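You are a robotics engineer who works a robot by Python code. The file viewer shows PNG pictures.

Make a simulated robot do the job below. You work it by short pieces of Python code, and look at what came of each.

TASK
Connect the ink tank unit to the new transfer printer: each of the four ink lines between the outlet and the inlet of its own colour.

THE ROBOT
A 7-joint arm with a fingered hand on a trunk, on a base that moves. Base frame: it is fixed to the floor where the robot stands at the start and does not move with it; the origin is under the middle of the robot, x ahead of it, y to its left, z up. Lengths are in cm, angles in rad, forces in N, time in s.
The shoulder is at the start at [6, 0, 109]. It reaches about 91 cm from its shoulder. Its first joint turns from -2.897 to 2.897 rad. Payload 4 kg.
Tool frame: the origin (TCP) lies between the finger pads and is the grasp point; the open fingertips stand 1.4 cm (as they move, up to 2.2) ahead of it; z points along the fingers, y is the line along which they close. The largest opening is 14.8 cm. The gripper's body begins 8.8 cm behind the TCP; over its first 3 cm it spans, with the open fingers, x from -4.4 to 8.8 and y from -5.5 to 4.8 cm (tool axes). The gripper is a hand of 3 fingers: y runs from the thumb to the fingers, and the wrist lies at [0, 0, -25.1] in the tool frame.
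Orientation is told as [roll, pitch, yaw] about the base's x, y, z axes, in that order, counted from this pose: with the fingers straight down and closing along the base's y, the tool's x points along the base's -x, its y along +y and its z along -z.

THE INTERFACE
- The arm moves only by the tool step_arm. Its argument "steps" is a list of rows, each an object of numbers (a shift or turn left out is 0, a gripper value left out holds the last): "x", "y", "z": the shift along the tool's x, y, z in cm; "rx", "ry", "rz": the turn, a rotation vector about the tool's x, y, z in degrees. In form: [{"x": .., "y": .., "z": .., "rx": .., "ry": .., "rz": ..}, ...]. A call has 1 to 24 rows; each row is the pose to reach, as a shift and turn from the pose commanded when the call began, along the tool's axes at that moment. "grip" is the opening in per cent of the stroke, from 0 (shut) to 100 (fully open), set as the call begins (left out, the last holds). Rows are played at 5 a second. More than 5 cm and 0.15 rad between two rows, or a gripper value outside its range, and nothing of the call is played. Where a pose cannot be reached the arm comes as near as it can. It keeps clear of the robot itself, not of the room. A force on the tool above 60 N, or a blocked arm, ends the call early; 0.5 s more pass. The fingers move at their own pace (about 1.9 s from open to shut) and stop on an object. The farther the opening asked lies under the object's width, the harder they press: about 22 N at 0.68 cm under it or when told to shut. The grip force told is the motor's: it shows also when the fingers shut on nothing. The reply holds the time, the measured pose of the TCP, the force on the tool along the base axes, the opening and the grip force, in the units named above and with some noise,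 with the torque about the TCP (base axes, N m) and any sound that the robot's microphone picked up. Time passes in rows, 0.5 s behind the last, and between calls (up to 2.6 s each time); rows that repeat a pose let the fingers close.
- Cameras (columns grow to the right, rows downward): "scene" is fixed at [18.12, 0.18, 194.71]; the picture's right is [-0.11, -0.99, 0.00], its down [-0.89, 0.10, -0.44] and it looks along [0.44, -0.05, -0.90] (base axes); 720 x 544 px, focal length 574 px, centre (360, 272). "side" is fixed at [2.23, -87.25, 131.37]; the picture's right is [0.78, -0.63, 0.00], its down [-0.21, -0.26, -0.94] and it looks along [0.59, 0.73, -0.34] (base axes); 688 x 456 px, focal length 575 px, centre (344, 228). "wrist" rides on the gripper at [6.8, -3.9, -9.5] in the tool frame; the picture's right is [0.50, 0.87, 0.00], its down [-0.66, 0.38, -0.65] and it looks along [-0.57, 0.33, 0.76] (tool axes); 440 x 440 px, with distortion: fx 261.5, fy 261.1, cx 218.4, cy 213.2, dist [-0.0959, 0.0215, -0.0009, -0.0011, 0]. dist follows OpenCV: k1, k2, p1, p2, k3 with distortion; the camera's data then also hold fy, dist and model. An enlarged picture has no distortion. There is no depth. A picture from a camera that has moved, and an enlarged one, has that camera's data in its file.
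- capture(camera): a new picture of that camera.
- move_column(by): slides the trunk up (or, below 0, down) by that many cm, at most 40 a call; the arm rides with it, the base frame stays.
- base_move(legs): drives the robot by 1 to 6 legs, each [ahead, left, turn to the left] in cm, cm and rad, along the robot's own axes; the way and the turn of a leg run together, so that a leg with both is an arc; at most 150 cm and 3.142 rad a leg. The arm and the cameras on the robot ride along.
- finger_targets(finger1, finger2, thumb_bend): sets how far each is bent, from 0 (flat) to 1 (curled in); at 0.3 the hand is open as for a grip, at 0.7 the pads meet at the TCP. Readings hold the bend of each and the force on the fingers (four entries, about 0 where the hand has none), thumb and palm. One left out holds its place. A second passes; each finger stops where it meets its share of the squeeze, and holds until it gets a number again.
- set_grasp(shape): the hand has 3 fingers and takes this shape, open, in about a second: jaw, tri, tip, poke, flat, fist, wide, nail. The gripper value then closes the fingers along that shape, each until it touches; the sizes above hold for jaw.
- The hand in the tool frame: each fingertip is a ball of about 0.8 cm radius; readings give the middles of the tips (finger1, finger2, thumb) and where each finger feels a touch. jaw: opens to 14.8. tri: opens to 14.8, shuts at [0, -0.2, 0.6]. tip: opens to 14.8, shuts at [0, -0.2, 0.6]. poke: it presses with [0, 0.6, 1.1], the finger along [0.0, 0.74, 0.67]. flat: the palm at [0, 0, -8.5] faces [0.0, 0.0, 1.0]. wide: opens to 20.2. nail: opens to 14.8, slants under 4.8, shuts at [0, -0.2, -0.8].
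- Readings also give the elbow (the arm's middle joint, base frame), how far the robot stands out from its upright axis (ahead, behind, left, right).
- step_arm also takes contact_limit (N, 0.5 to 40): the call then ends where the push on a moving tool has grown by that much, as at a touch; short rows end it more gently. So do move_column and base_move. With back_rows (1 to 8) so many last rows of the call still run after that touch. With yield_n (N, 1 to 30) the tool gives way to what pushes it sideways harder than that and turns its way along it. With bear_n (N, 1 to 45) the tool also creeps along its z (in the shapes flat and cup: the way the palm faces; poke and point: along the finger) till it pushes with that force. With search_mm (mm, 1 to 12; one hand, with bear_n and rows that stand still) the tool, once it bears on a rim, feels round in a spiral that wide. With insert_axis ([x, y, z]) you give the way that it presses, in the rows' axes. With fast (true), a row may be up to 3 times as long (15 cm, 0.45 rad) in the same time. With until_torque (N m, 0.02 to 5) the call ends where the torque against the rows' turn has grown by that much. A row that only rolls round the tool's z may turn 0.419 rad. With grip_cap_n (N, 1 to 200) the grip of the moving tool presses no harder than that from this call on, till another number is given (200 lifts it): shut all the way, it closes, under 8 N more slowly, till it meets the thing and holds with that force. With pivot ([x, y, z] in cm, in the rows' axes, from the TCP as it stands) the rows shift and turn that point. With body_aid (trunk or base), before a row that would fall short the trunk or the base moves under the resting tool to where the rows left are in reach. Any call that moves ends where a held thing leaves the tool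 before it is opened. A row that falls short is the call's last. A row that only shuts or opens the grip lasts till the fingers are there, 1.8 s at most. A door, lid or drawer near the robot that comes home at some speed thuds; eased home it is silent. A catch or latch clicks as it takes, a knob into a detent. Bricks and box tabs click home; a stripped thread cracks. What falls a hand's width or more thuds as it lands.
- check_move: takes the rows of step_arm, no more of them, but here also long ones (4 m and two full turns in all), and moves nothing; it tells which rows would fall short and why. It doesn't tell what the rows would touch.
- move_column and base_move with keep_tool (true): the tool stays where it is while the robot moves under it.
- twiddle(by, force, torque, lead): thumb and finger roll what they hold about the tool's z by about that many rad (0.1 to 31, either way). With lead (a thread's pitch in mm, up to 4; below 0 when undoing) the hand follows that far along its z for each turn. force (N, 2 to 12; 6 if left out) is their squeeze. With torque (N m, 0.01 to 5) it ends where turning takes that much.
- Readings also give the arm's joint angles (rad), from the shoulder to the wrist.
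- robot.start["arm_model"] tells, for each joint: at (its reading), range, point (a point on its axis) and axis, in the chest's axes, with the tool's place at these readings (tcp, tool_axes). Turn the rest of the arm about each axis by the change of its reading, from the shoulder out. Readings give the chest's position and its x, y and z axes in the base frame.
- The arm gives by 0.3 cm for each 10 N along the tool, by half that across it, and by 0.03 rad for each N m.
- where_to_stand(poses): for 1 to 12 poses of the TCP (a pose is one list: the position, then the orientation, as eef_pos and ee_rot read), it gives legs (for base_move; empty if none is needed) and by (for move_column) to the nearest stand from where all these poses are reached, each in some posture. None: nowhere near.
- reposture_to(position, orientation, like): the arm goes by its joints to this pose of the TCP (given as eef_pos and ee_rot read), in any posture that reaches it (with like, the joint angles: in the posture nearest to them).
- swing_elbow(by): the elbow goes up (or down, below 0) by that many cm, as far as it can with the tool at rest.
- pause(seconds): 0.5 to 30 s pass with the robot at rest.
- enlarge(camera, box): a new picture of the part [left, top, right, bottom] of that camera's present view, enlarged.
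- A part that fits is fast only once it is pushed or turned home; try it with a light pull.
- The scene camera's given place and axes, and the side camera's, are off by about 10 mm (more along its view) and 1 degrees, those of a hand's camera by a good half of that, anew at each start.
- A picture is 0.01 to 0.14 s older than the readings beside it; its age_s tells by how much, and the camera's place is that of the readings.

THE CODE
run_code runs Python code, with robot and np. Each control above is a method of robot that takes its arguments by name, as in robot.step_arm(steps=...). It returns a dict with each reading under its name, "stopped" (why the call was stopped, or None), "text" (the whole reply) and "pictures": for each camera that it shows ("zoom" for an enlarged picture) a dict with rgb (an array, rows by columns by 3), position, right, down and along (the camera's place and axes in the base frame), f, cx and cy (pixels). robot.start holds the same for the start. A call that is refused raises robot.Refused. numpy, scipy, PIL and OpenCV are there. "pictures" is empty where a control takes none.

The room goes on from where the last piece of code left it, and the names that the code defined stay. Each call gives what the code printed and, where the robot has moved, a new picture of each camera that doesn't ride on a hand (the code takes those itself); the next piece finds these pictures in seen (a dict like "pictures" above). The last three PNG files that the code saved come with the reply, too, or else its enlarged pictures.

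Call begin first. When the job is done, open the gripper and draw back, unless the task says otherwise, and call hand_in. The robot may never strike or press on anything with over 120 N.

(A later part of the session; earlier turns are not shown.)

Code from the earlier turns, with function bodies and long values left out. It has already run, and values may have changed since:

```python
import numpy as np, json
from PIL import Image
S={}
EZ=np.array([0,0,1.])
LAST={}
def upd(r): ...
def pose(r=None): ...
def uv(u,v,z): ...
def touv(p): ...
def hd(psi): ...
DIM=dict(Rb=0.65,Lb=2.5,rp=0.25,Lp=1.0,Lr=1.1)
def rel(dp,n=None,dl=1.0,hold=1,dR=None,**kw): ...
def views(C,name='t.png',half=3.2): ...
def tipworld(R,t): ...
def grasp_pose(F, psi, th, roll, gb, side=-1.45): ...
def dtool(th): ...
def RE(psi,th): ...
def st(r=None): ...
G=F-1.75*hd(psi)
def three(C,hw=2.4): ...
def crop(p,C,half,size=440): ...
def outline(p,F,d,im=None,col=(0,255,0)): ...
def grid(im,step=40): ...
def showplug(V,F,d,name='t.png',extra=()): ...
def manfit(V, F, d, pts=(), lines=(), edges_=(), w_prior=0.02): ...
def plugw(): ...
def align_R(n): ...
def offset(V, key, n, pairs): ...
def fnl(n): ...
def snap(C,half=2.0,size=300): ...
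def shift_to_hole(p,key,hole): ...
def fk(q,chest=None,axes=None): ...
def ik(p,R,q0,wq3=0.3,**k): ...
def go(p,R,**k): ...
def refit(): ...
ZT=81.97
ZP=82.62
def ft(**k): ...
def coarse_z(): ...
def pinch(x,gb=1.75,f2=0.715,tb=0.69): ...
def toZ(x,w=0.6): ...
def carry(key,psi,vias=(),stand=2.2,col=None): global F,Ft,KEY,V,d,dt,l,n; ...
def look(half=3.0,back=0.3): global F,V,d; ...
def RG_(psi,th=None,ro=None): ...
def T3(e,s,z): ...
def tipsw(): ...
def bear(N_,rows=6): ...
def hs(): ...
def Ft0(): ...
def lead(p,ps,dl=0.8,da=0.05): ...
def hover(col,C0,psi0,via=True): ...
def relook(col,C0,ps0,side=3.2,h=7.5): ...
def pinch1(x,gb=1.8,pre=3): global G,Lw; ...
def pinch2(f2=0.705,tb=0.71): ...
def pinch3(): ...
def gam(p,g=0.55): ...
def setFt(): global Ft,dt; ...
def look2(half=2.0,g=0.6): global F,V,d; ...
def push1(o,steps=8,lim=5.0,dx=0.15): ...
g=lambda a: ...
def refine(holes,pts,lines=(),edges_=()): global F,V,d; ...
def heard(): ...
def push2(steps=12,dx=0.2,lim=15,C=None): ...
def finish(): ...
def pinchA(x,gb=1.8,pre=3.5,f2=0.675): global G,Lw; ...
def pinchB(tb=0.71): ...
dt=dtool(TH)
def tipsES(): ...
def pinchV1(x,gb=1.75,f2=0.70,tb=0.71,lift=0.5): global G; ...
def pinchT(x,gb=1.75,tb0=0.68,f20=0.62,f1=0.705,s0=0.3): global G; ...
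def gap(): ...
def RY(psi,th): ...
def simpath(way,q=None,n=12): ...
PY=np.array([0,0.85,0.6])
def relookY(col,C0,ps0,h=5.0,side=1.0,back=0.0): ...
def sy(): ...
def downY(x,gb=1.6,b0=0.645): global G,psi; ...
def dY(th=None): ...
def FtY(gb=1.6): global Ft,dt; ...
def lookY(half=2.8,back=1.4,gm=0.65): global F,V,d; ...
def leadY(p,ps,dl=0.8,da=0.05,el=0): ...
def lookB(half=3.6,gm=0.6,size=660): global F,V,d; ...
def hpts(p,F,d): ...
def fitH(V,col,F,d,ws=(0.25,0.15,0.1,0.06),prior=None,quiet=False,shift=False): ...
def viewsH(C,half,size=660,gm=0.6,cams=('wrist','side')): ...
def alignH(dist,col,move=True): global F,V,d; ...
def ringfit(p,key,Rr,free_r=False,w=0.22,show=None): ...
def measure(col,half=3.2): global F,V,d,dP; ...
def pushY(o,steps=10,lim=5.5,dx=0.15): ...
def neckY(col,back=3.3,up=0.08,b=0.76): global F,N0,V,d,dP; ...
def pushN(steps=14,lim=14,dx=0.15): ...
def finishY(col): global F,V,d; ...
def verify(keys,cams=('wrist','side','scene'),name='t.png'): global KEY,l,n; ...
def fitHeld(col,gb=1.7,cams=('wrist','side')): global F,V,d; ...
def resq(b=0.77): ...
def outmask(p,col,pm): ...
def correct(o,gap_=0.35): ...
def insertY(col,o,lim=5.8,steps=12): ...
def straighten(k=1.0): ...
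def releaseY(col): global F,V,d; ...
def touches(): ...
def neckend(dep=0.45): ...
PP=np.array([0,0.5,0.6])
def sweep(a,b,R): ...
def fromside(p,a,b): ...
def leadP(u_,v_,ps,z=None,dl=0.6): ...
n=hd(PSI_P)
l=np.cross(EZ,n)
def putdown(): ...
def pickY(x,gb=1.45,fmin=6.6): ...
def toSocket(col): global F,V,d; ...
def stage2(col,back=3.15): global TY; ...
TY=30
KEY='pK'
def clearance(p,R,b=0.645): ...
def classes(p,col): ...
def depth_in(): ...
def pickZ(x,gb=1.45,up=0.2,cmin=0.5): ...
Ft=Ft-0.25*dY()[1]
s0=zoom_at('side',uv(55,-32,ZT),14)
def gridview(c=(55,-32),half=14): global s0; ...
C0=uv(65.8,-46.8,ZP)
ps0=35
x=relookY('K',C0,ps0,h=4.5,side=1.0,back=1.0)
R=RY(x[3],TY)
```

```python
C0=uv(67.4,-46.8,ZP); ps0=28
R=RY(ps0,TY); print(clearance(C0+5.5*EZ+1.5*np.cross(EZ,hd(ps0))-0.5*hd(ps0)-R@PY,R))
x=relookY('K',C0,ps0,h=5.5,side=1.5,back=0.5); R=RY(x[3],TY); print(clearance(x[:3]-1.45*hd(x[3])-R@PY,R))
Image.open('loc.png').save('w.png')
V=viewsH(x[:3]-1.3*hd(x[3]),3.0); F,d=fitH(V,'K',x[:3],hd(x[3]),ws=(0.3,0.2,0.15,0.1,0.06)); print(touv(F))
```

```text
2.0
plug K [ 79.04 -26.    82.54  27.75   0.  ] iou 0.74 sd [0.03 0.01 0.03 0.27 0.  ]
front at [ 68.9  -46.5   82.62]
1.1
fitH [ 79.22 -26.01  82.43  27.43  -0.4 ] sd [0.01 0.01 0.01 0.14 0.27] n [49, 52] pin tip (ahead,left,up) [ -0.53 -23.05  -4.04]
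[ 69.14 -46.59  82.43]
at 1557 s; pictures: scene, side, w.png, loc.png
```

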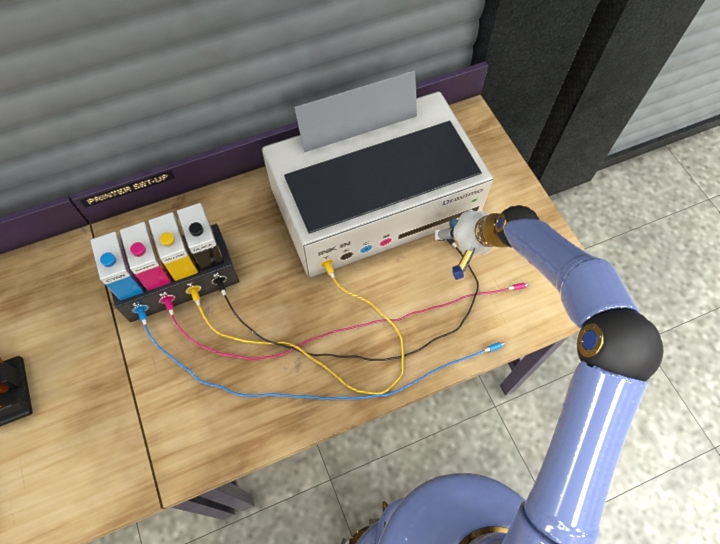

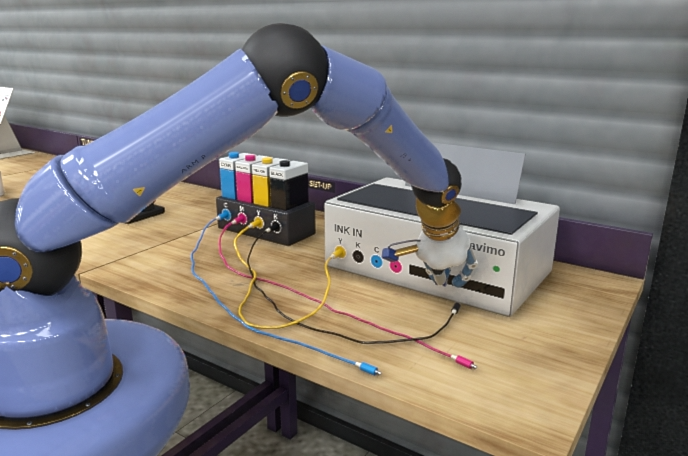

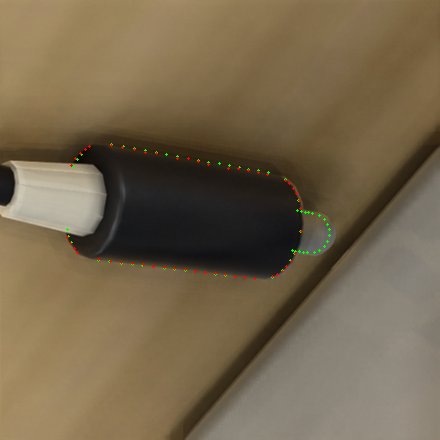

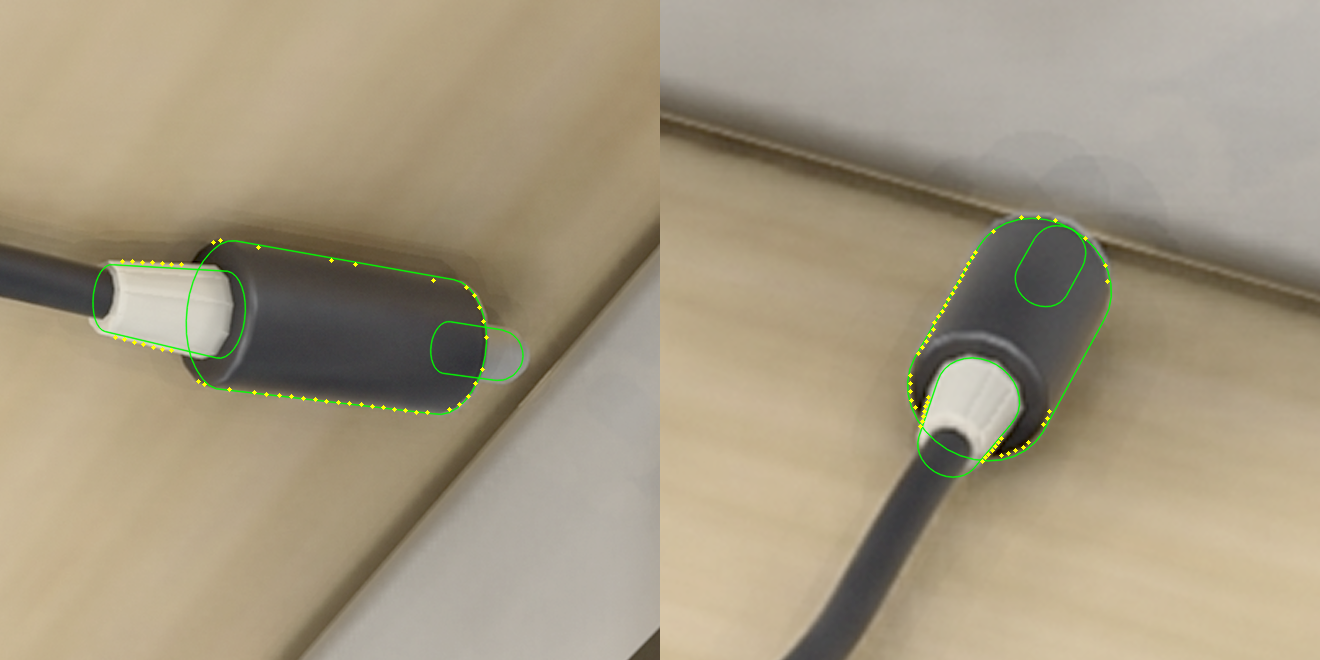

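```python
ims=downY(x,gb=1.5)
rel([0,0,0.25],n=2,hold=2); sy()
ft(finger1=0.668,finger2=0.668); upd(robot.pause(seconds=0.5)); sy(); ims.append(snap(G,3,330))
rel([0,0,-0.6],n=15,contact_limit=1.8); upd(robot.pause(seconds=0.5)); sy(); ims.append(snap(G,3,330))
Image.fromarray(g(np.hstack(ims))).save('t.png')
```

```text
pos [ 76.67 -26.99  83.94] F [-0.12, 0.04, 0.15] b [0.64, 0.64, 1.0] ff [0.1, 0.1, 0.0] tips [[1.56, 0.98, 0.57], [-1.53, 0.94, 0.59]] touch [None, None] gap 3.09 h [1.96, 1.94]  
pos [ 76.53 -27.19  83.02] F [-0.7, -0.7, 1.7] b [0.64, 0.64, 1.0] ff [1.4, 0.0, 0.0] tips [[1.56, 0.98, 0.57], [-1.73, 0.94, 0.57]] touch [[1.58, 0.49, 1.48], None] gap 3.29 h [1.04, 1.04] STOP stopped in row 17: the force on the tool changed by as much  
pos [ 76.71 -27.19  83.35] F [0.01, -0.24, -0.09] b [0.64, 0.64, 1.0] ff [0.0, 0.0, 0.1] tips [[1.72, 1.01, 0.6], [-1.59, 1.05, 0.62]] touch [None, None] gap 3.31 h [1.36, 1.38]  
pos [ 76.72 -27.2   83.35] F [0.01, -0.08, 0.02] b [0.66, 0.66, 1.0] ff [0.0, 0.2, 0.0] tips [[1.43, 0.78, 0.67], [-1.38, 0.84, 0.56]] touch [None, None] gap 2.81 h [1.18, 1.33]  
pos [ 76.63 -26.85  83.16] F [0.11, -0.02, 0.91] b [0.66, 0.66, 1.0] ff [1.3, 0.5, 0.1] tips [[1.34, 0.74, 0.6], [-1.35, 0.72, 0.65]] touch [[1.18, 0.48, 1.36], [-0.6, 0.74, 0.78]] gap 2.69 h [1.04, 1.0]
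at 1571 s; pictures: scene, side, t.png
```

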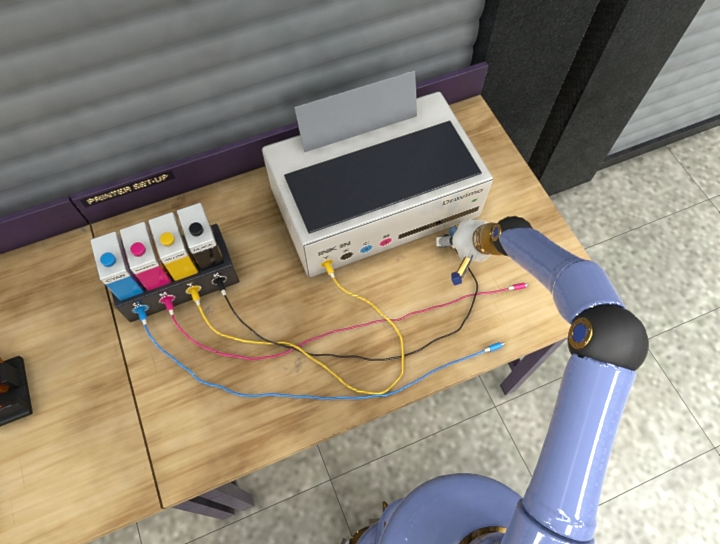

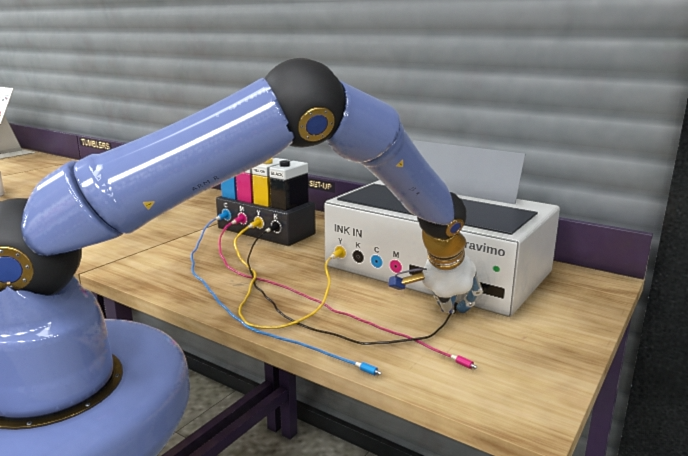

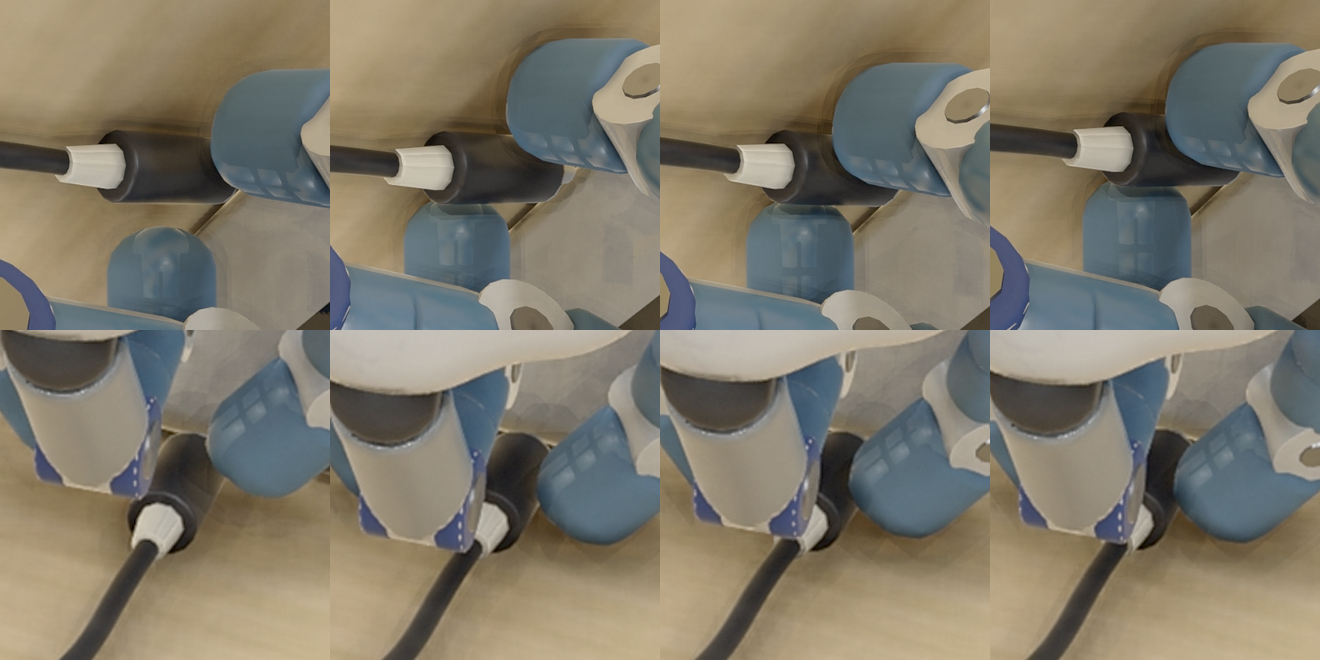

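```python
ft(finger1=0.77,finger2=0.77); upd(robot.pause(seconds=0.5)); sy()
rel([0,0,0.7],n=3,hold=3); sy()
fitHeld('K',1.5); depth_in()
```

```text
pos [ 76.7  -26.98  83.41] F [0.61, 1.17, 2.68] b [0.7, 0.68, 1.0] ff [9.0, 9.7, 0.1] tips [[0.98, 0.18, 0.22], [-1.18, 0.47, 0.51]] touch [[0.49, 0.16, 0.74], [-0.75, 0.24, 0.72]] gap 2.20 h [1.33, 1.24]  
pos [ 76.64 -26.91  83.76] F [0.25, -0.34, -0.2] b [0.7, 0.68, 1.0] ff [7.2, 7.7, 0.1] tips [[0.98, 0.18, 0.22], [-1.23, 0.28, 0.41]] touch [[0.48, 0.23, 0.75], [-0.69, 0.25, 0.53]] gap 2.22 h [1.69, 1.58]  
fitH [ 78.62 -25.92  82.95  32.4   -1.45] sd [0.02 0.01 0.01 0.27 0.27] n [21, 37] pin tip (ahead,left,up) [ -1.1  -22.72  -3.53]
Ft [-0.04  1.5   1.81] [0.08 0.85 0.52]
pinch 1.87 behind the front, axis 0.61 under the tips tilt 31.6 yaw 4.9
at 1574 s; pictures: scene, side, loc.png
```

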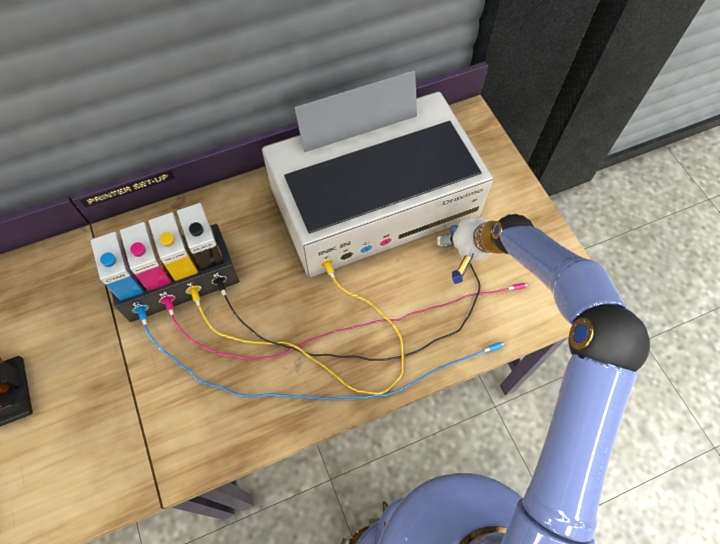

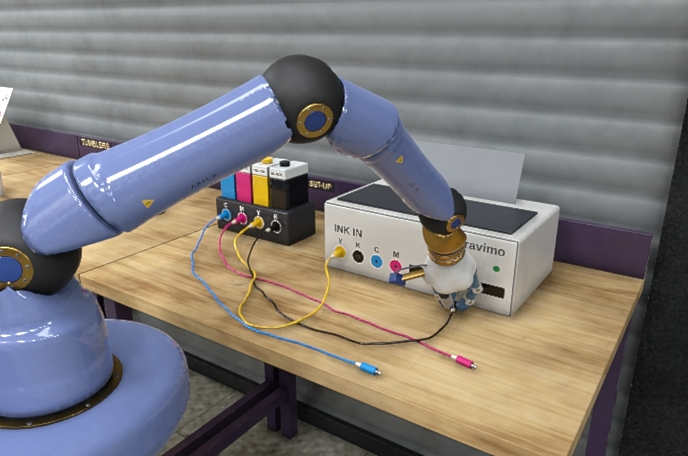

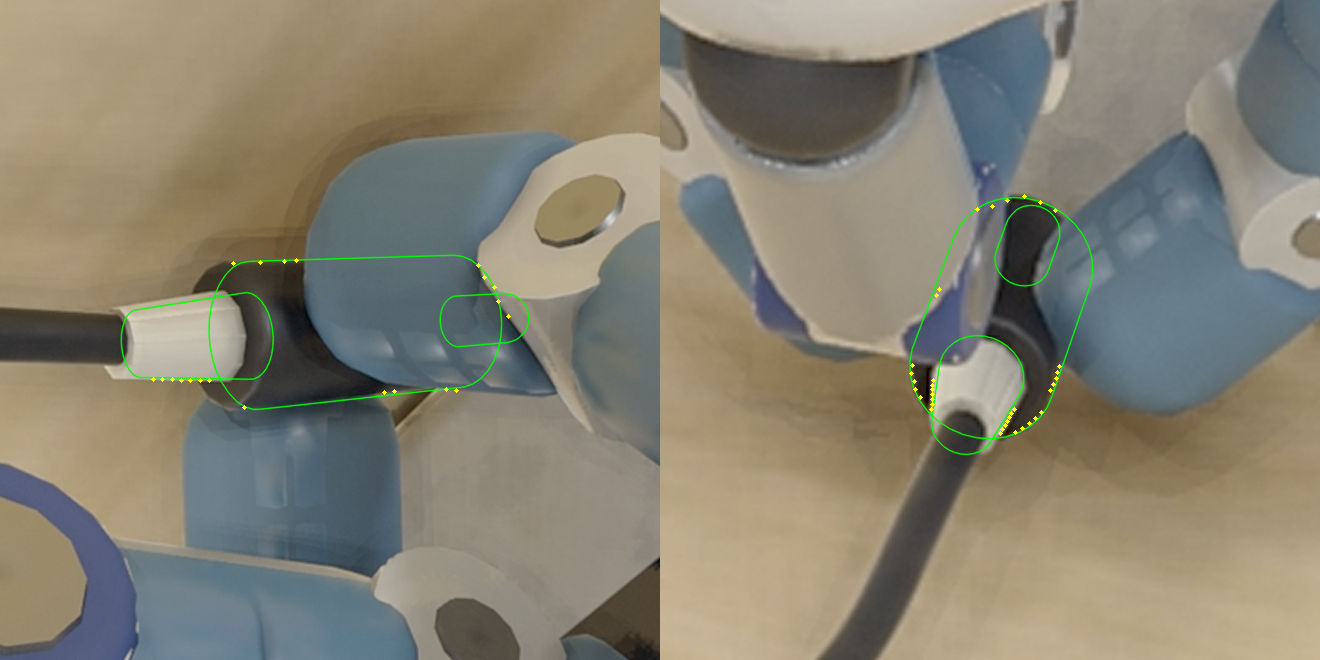

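```python
Ft=Ft-0.2*dt
leadP(66.0,-45,33,z=ZP+0.6,dl=0.5)
leadP(65.0,-39,33,z=ZP+0.6,dl=0.5)
leadP(65.0,-33,28,z=ZP+0.7,dl=0.5)
leadP(65.2,-28,17,z=ZP+0.7,dl=0.5)
upd(robot.pause(seconds=0.5)); F,d=plugw(); V=viewsH(F-1.3*d,3.0); F,d=fitH(V,'K',F,d,ws=(0.3,0.2,0.15,0.1,0.06)); setFt(); depth_in(); print(Ft,dt)
```

```text
pos [ 73.99 -26.31  84.11] F [-0.6, -0.2, -0.2] b [0.7, 0.68, 1.0] ff [7.2, 7.5, 0.1] tips [[0.98, 0.18, 0.22], [-1.23, 0.28, 0.41]] touch [[0.52, 0.18, 0.77], [-0.7, 0.22, 0.59]] gap 2.22 h [2.04, 1.92]  
[0.529, 0.946, 0.492, 1.524, -0.089, 0.349, -0.717] 3.5
pos [ 71.35 -20.74  84.23] F [0.2, -0.6, -0.4] b [0.7, 0.68, 1.0] ff [7.2, 7.5, 0.0] tips [[0.98, 0.18, 0.22], [-1.23, 0.28, 0.41]] touch [[0.47, 0.21, 0.75], [-0.71, 0.16, 0.67]] gap 2.22 h [2.16, 2.05]  
[0.431, 0.866, 0.454, 1.684, -0.07, 0.227, -0.632] 4.5
pos [ 69.7  -14.76  84.09] F [-0.5, 0.7, 0.0] b [0.71, 0.69, 1.0] ff [7.5, 7.1, 0.0] tips [[0.9, 0.16, 0.38], [-1.18, 0.23, 0.43]] touch [[0.38, 0.3, 0.98], [-0.66, 0.25, 0.7]] gap 2.08 h [1.87, 1.86]  
[0.19, 0.791, 0.302, 1.789, 0.01, 0.103, -0.443] 4.8
pos [68.31 -9.56 84.08] F [-0.2, 0.8, -0.7] b [0.71, 0.69, 1.0] ff [7.5, 7.2, 0.0] tips [[0.9, 0.16, 0.38], [-1.18, 0.23, 0.43]] touch [[0.35, 0.38, 1.0], [-0.73, 0.23, 0.84]] gap 2.08 h [1.86, 1.85]  
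[-0.209, 0.74, -0.002, 1.84, 0.185, 0.038, -0.187] 4.8
fitH [70.58 -9.25 83.33 13.84  3.49] sd [0.02 0.01 0.01 0.3  0.29] n [19, 21] pin tip (ahead,left,up) [-4.07 -4.75 -3.08]
pinch 1.86 behind the front, axis 0.61 under the tips tilt 26.5 yaw 1.7
[-0.19  1.59  1.78] [0.03 0.89 0.45]
at 1585 s; pictures: scene, side, loc.png
```

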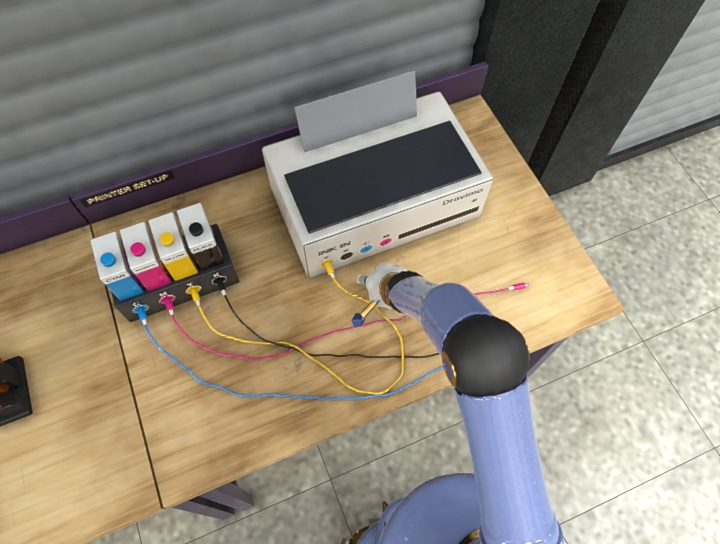

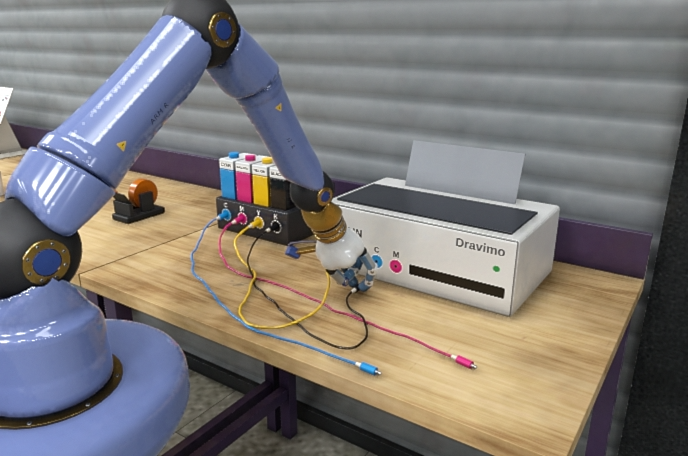

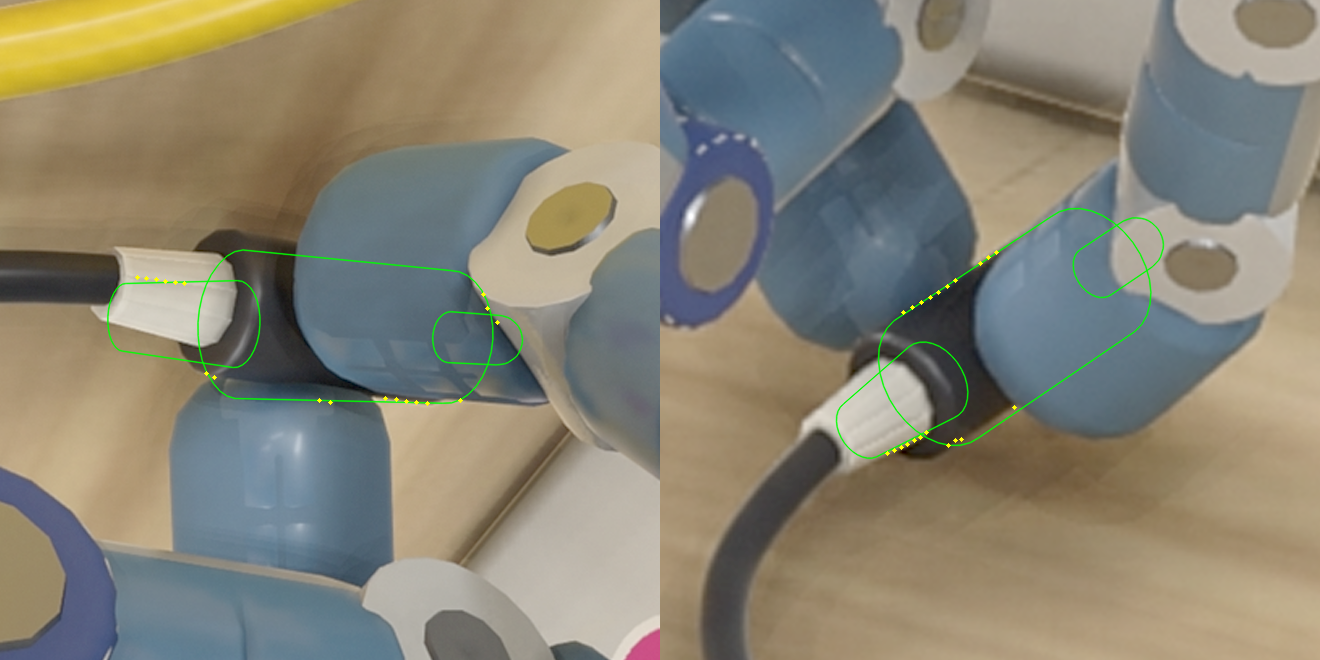

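```python
print(DIM)
P,R=pose()
dt0=np.array([np.sin(np.radians(-8)),np.cos(np.radians(27)),np.sin(np.radians(27))]); dt0/=np.linalg.norm(dt0)
Ft0=np.array([-0.3,1.35,1.68])
F,d=fitH(V,'K',P+R@Ft0,R@dt0,ws=(0.25,0.15,0.1,0.06)); setFt(); depth_in(); print(Ft,dt)
ms=[]
for p in V:
    pm,wm=classes(p,'K'); im=p['rgb'].copy(); im[pm]=(im[pm]*0.5+np.array([120,0,0])).astype(np.uint8); im[wm]=(im[wm]*0.5+np.array([0,120,0])).astype(np.uint8); ms.append(im)
Image.fromarray(np.hstack(ms)).save('t.png')
```

```text
{'Rb': 0.65, 'Lb': 2.52, 'rp': 0.25, 'Lp': 0.9, 'Lr': 1.1}
fitH [70.33 -9.34 83.3   9.7   5.5 ] sd [0.01 0.01 0.01 0.21 0.2 ] n [24, 35] pin tip (ahead,left,up) [-4.34 -4.82 -3.07]
pinch 1.58 behind the front, axis 0.68 under the tips tilt 24.5 yaw -2.4
[-0.22  1.35  1.68] [-0.04  0.91  0.41]
at 1585 s; pictures: loc.png, t.png
```

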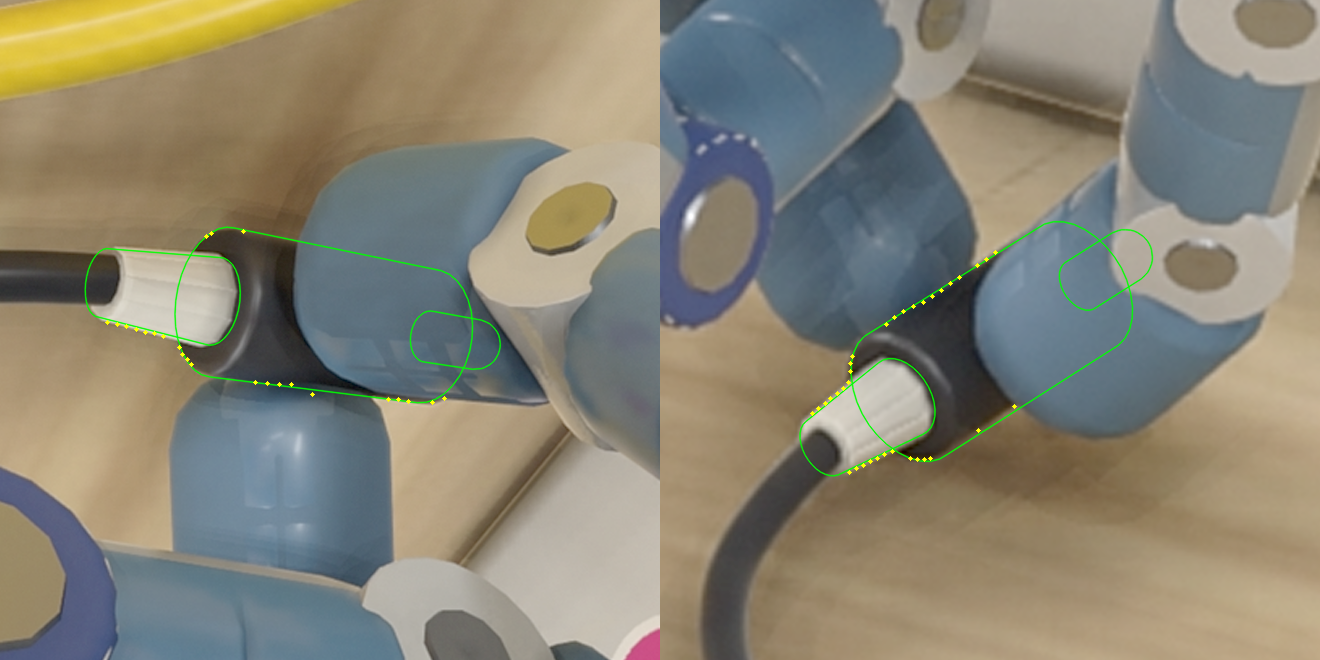

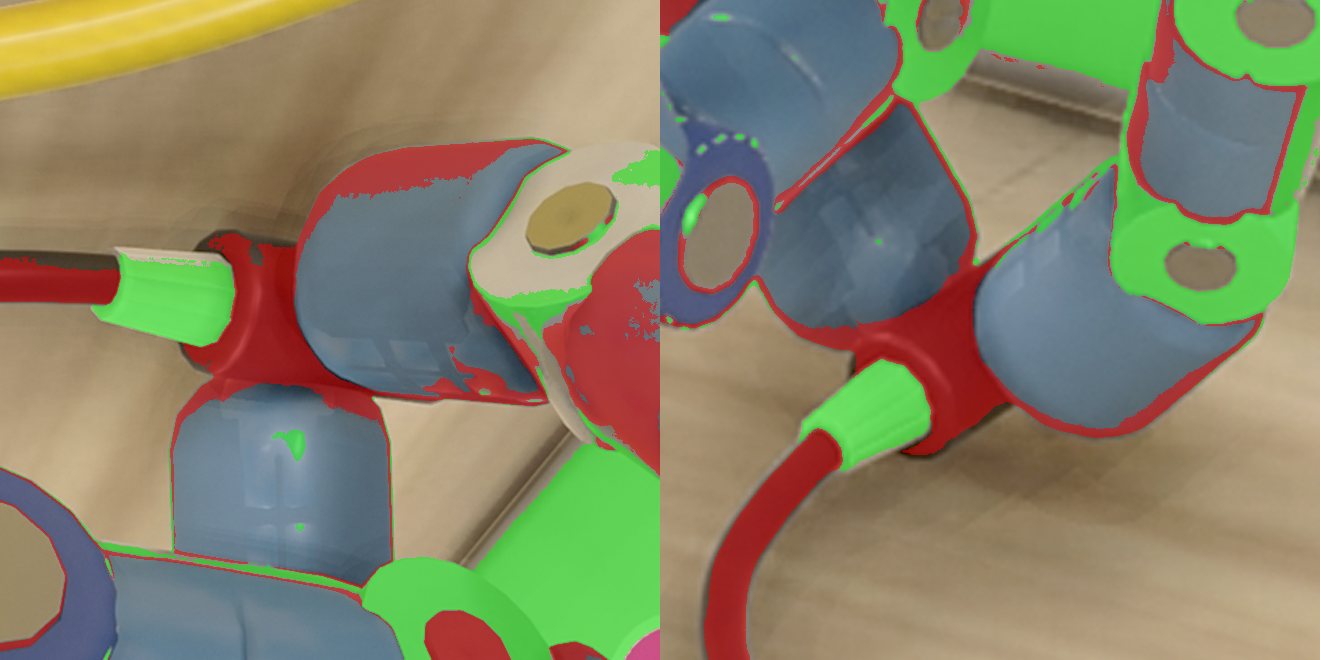

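```python
leadP(65.5,-27,16.4,z=S[KEY][2],dl=0.5)
toSocket('K'); depth_in(); Image.open('loc.png').save('t.png')
alignH(1.2,'K'); setFt(); print(Ft,dt)
```

```text
pos [68.44 -8.75 87.29] F [0.4, 0.4, 0.4] b [0.71, 0.69, 1.0] ff [7.2, 6.9, 0.0] tips [[0.9, 0.16, 0.38], [-1.18, 0.23, 0.43]] touch [[0.38, 0.37, 1.07], [-0.71, 0.16, 0.82]] gap 2.08 h [5.07, 5.07]  
[-0.124, 0.679, 0.093, 1.827, 0.124, 0.119, -0.271] 4.5
pos [67.95 -4.95 87.15] F [0.4, 0.3, -0.5] b [0.71, 0.69, 1.0] ff [7.2, 7.2, 0.0] tips [[0.81, 0.19, 0.28], [-1.25, 0.28, 0.5]] touch [[0.42, 0.53, 1.06], [-0.86, 0.35, 1.2]] gap 2.07 h [5.03, 4.89]  
[-0.276, 0.689, 0.005, 1.808, 0.15, 0.122, -0.19] 3.9
fitH [69.95 -4.53 86.58 18.77 20.54] sd [0.02 0.01 0.01 0.22 0.25] n [13, 35] pin tip (ahead,left,up) [-3.39  0.03  0.44]
Ft [-0.25  1.48  1.52] tilt 9.4 yaw 0.3
pinch 1.41 behind the front, axis 0.91 under the tips tilt 9.4 yaw 0.3
pos [70.3  -3.99 87.67] F [0.17, -0.21, -0.17] b [0.71, 0.69, 1.0] ff [7.3, 7.2, 0.0] tips [[0.79, 0.17, 0.24], [-1.25, 0.28, 0.5]] touch [[0.34, 0.35, 1.1], [-0.72, 0.37, 1.24]] gap 2.06 h [5.5, 5.24]  
fitH [72.1  -3.61 86.47 20.5   4.6 ] sd [0.01 0.02 0.02 0.44 0.45] n [23, 30] pin tip (ahead,left,up) [-1.02  0.34  0.08]
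[-0.15  1.61  1.48] [0.07 0.99 0.08]
at 1592 s; pictures: scene, side, t.png, loc.png
```

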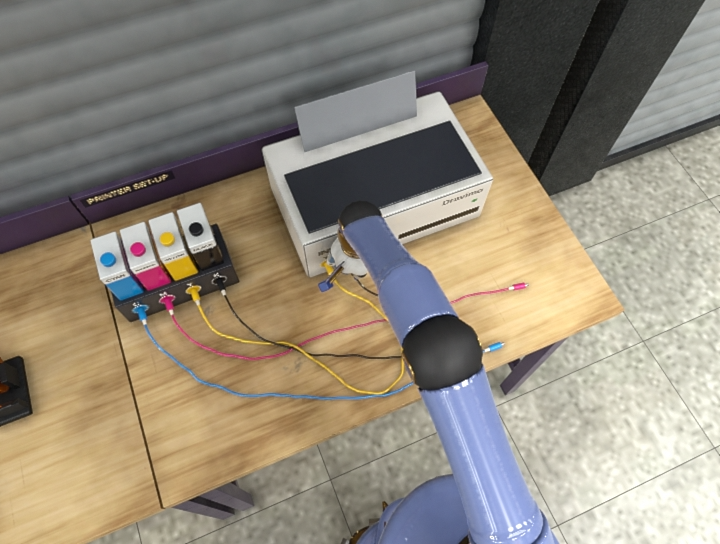

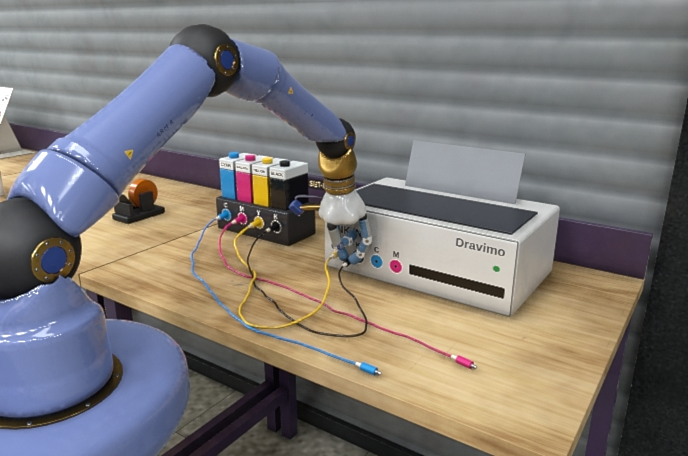

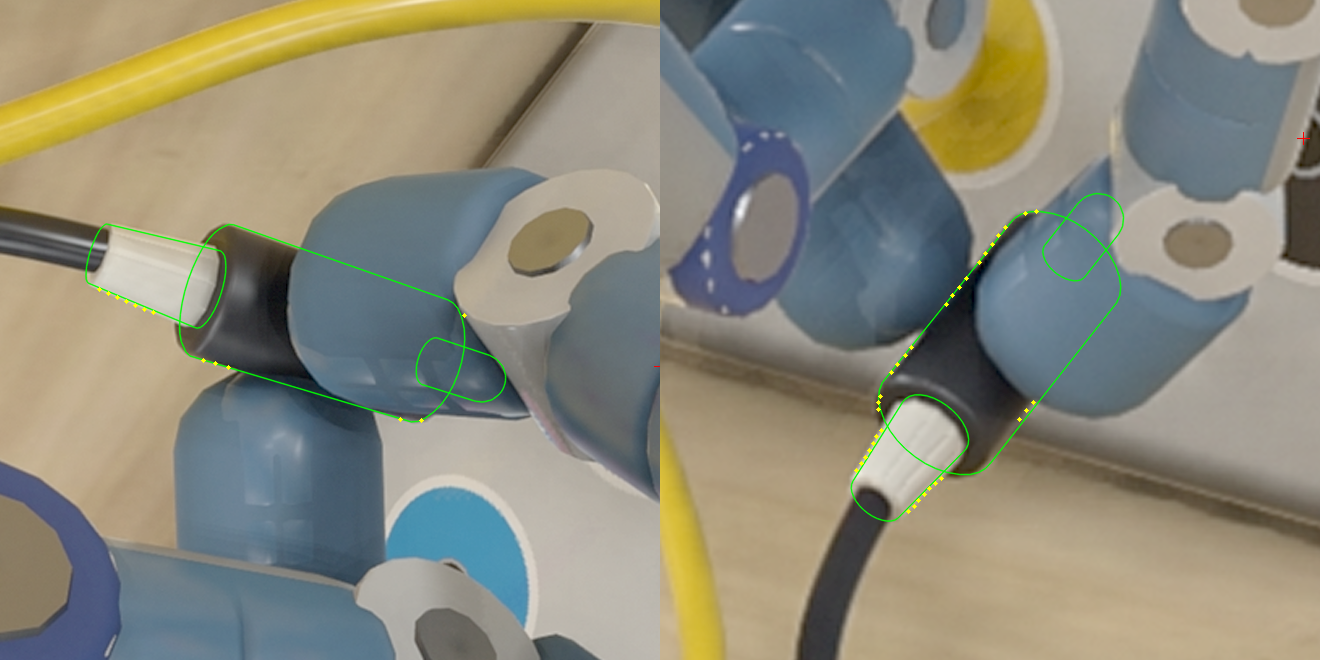

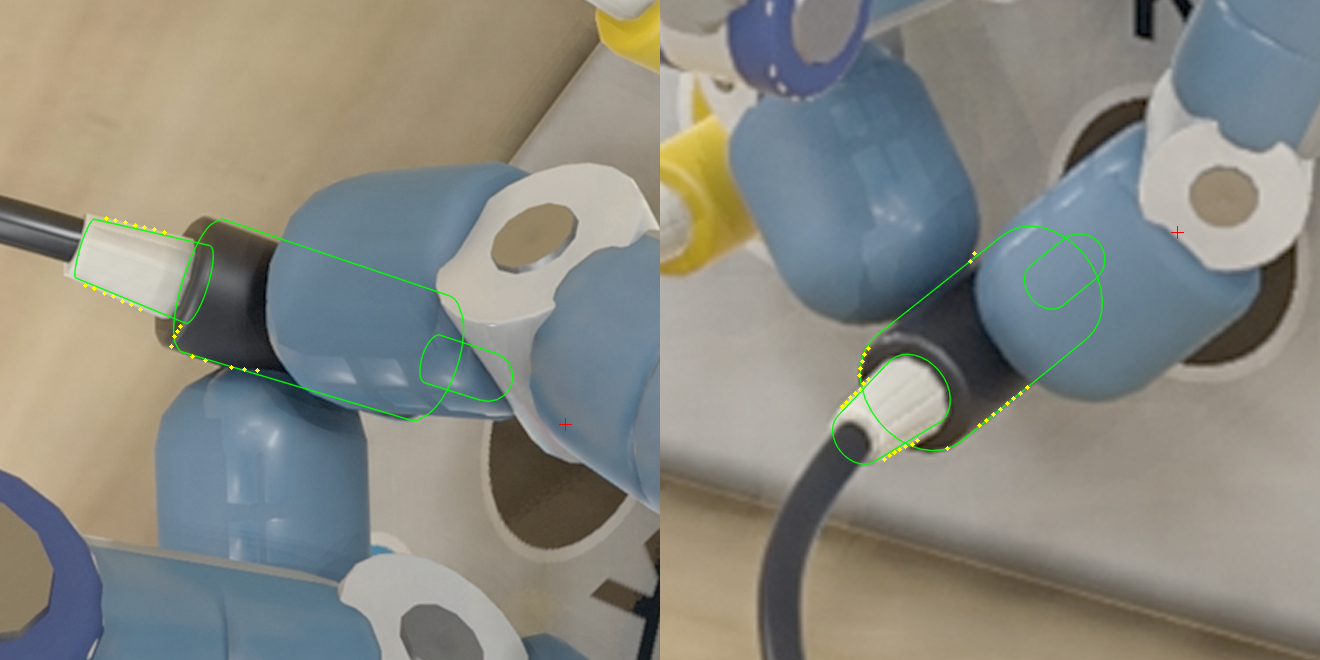

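```python
rel(-2.5*n-0.5*l-0.8*EZ,n=5); sy()
R=RY(22,20); go(uv(65,-28,ZP+1.0)-R@Ft,R,dl=0.5,da=0.04); sy()
upd(robot.pause(seconds=0.5)); F,d=plugw(); V=viewsH(F-1.3*d,3.0); F,d=fitH(V,'K',F,d,ws=(0.3,0.2,0.15,0.1,0.06)); setFt(); depth_in()
```

```text
pos [68.06 -5.12 86.89] F [0.4, -0.1, 0.2] b [0.71, 0.69, 1.0] ff [7.4, 7.3, 0.0] tips [[0.79, 0.17, 0.24], [-1.25, 0.28, 0.5]] touch [[0.31, 0.42, 1.11], [-0.78, 0.4, 1.22]] gap 2.06 h [4.72, 4.47]  
pos [ 68.25 -10.1   84.5 ] F [1.0, -0.4, -0.2] b [0.71, 0.69, 1.0] ff [7.3, 7.6, 0.0] tips [[0.79, 0.17, 0.24], [-1.25, 0.28, 0.5]] touch [[0.31, 0.35, 1.11], [-0.78, 0.41, 1.22]] gap 2.06 h [2.36, 2.15]  
fitH [70.06 -9.57 83.66 24.92 13.38] sd [0.01 0.01 0.01 0.2  0.24] n [23, 37] pin tip (ahead,left,up) [-4.69 -4.74 -2.59]
pinch 1.40 behind the front, axis 0.94 under the tips tilt 6.4 yaw 2.9
at 1597 s; pictures: scene, side, loc.png
```

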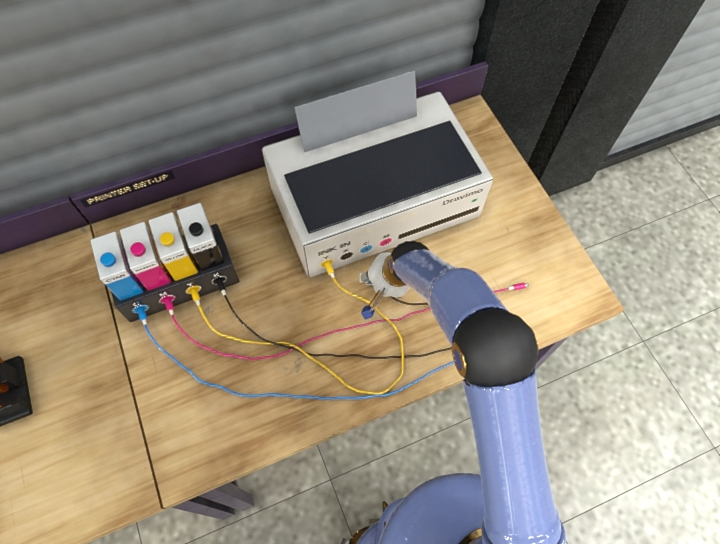

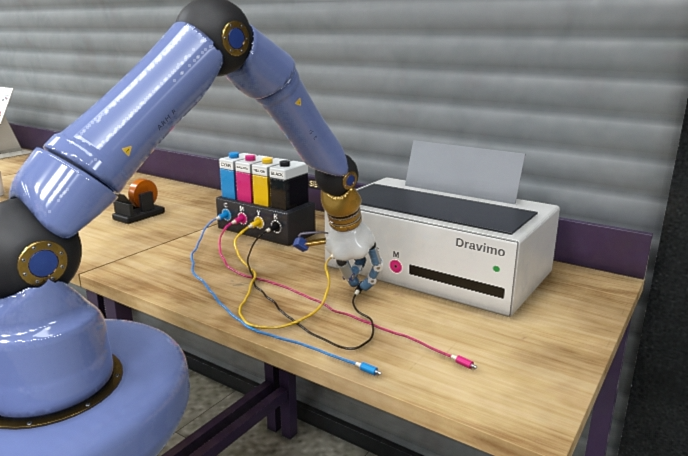

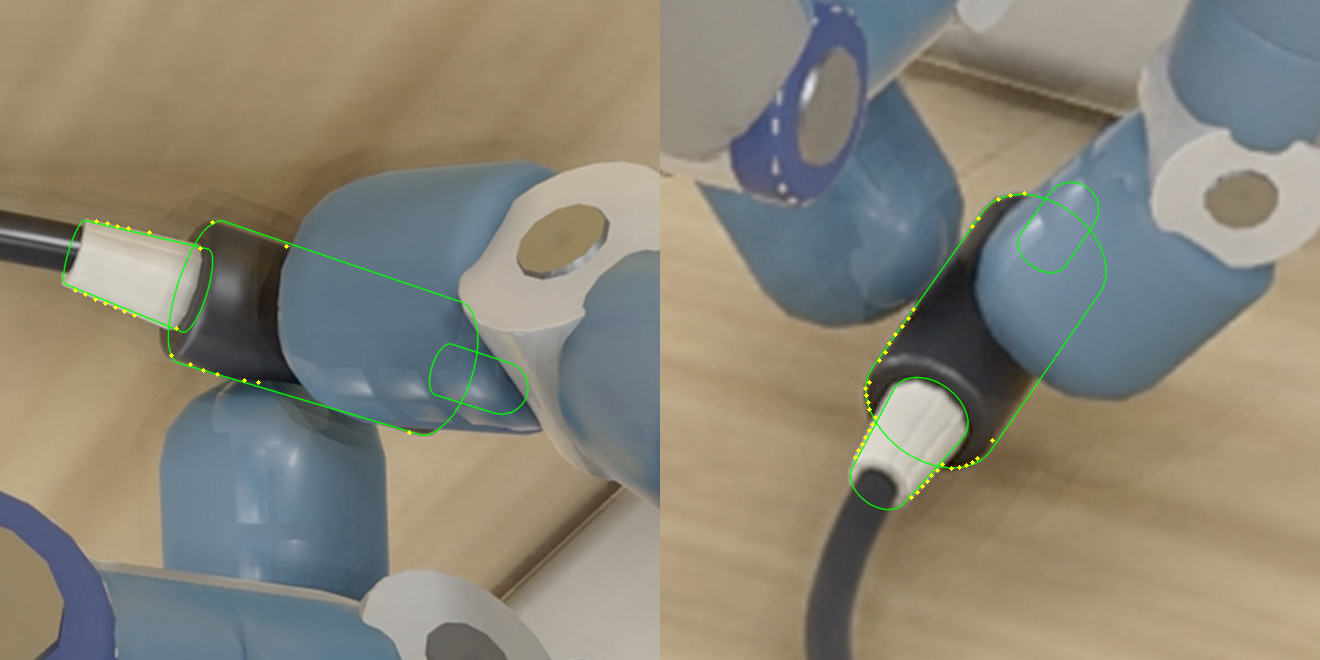

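```python
R=RY(22,30); tp=np.array(LAST['fingertips']); m=(tp[0]+tp[1])/2
Gp=uv(67.6,-27.5,ZT+2.55)
print(clearance(Gp-R@m,R))
go(Gp-R@m,R,dl=0.4,da=0.04,contact_limit=2.5); sy()
rel([0,0,-1.5],n=22,contact_limit=2.0); upd(robot.pause(seconds=0.5)); sy()
G=Gp.copy(); G[2]=ZP; ims=[snap(G,3,330)]
Image.fromarray(g(np.hstack(ims))).save('t.png')
```

```text
0.6
pos [71.98 -7.78 84.73] F [0.1, -0.4, 0.1] b [0.71, 0.69, 1.0] ff [7.4, 7.7, 0.1] tips [[0.79, 0.17, 0.24], [-1.25, 0.28, 0.5]] touch [[0.25, 0.39, 1.11], [-0.82, 0.42, 1.2]] gap 2.06 h [2.63, 2.47]  
pos [72.09 -8.01 83.88] F [0.19, 0.28, 1.04] b [0.71, 0.69, 1.0] ff [7.8, 8.1, 0.0] tips [[0.79, 0.17, 0.24], [-1.25, 0.28, 0.5]] touch [[0.26, 0.34, 1.05], [-0.77, 0.38, 1.17]] gap 2.06 h [1.78, 1.62]
at 1604 s; pictures: scene, side, t.png
```

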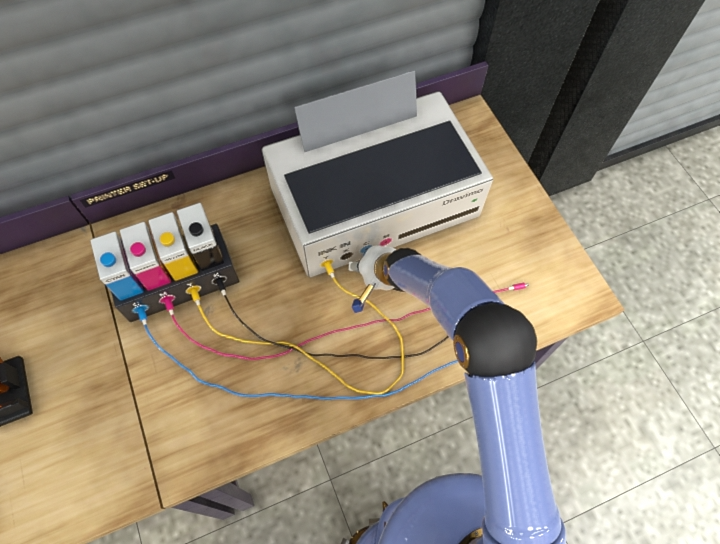

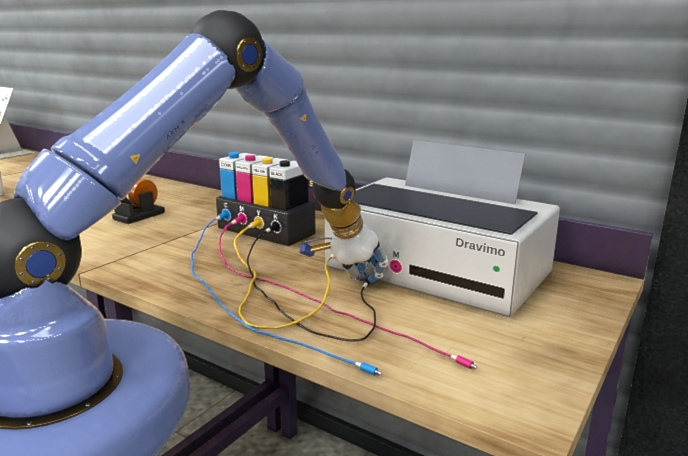

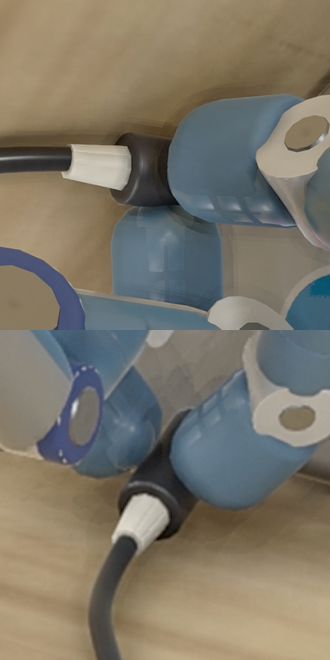

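```python
rel([0,0,-0.5],n=10,hold=3,contact_limit=4.0); sy(); ims=[snap(G,3,330)]
ft(finger1=0.662,finger2=0.662); upd(robot.pause(seconds=0.5)); sy(); ims.append(snap(G,3,330))
rel([0,0,-0.8],n=16,contact_limit=1.5); upd(robot.pause(seconds=0.5)); sy(); ims.append(snap(G,3,330))
Image.fromarray(g(np.hstack(ims))).save('t.png')
```

```text
pos [71.94 -7.98 83.68] F [-0.1, 0.2, 2.0] b [0.71, 0.68, 1.0] ff [8.0, 9.2, 0.1] tips [[0.79, 0.17, 0.24], [-1.27, 0.37, 0.42]] touch [[0.3, 0.43, 1.06], [-0.76, 0.39, 1.06]] gap 2.08 h [1.58, 1.54] STOP stopped in row 10: the force on the tool changed by as much  
pos [71.95 -7.96 83.64] F [-0.18, -0.11, 2.35] b [0.67, 0.67, 1.0] ff [0.5, 0.3, 0.0] tips [[1.17, 0.83, 0.48], [-1.29, 0.63, 0.44]] touch [[0.76, 0.77, 1.26], [-0.87, 0.06, 0.83]] gap 2.47 h [1.67, 1.61]  
pos [71.95 -7.97 83.64] F [0.15, 0.09, 0.1] b [0.66, 0.66, 1.0] ff [0.1, 0.3, 0.1] tips [[1.4, 0.78, 0.6], [-1.36, 0.65, 0.64]] touch [None, [-0.86, 0.15, 0.89]] gap 2.76 h [1.54, 1.45]
at 1609 s; pictures: scene, side, t.png
```

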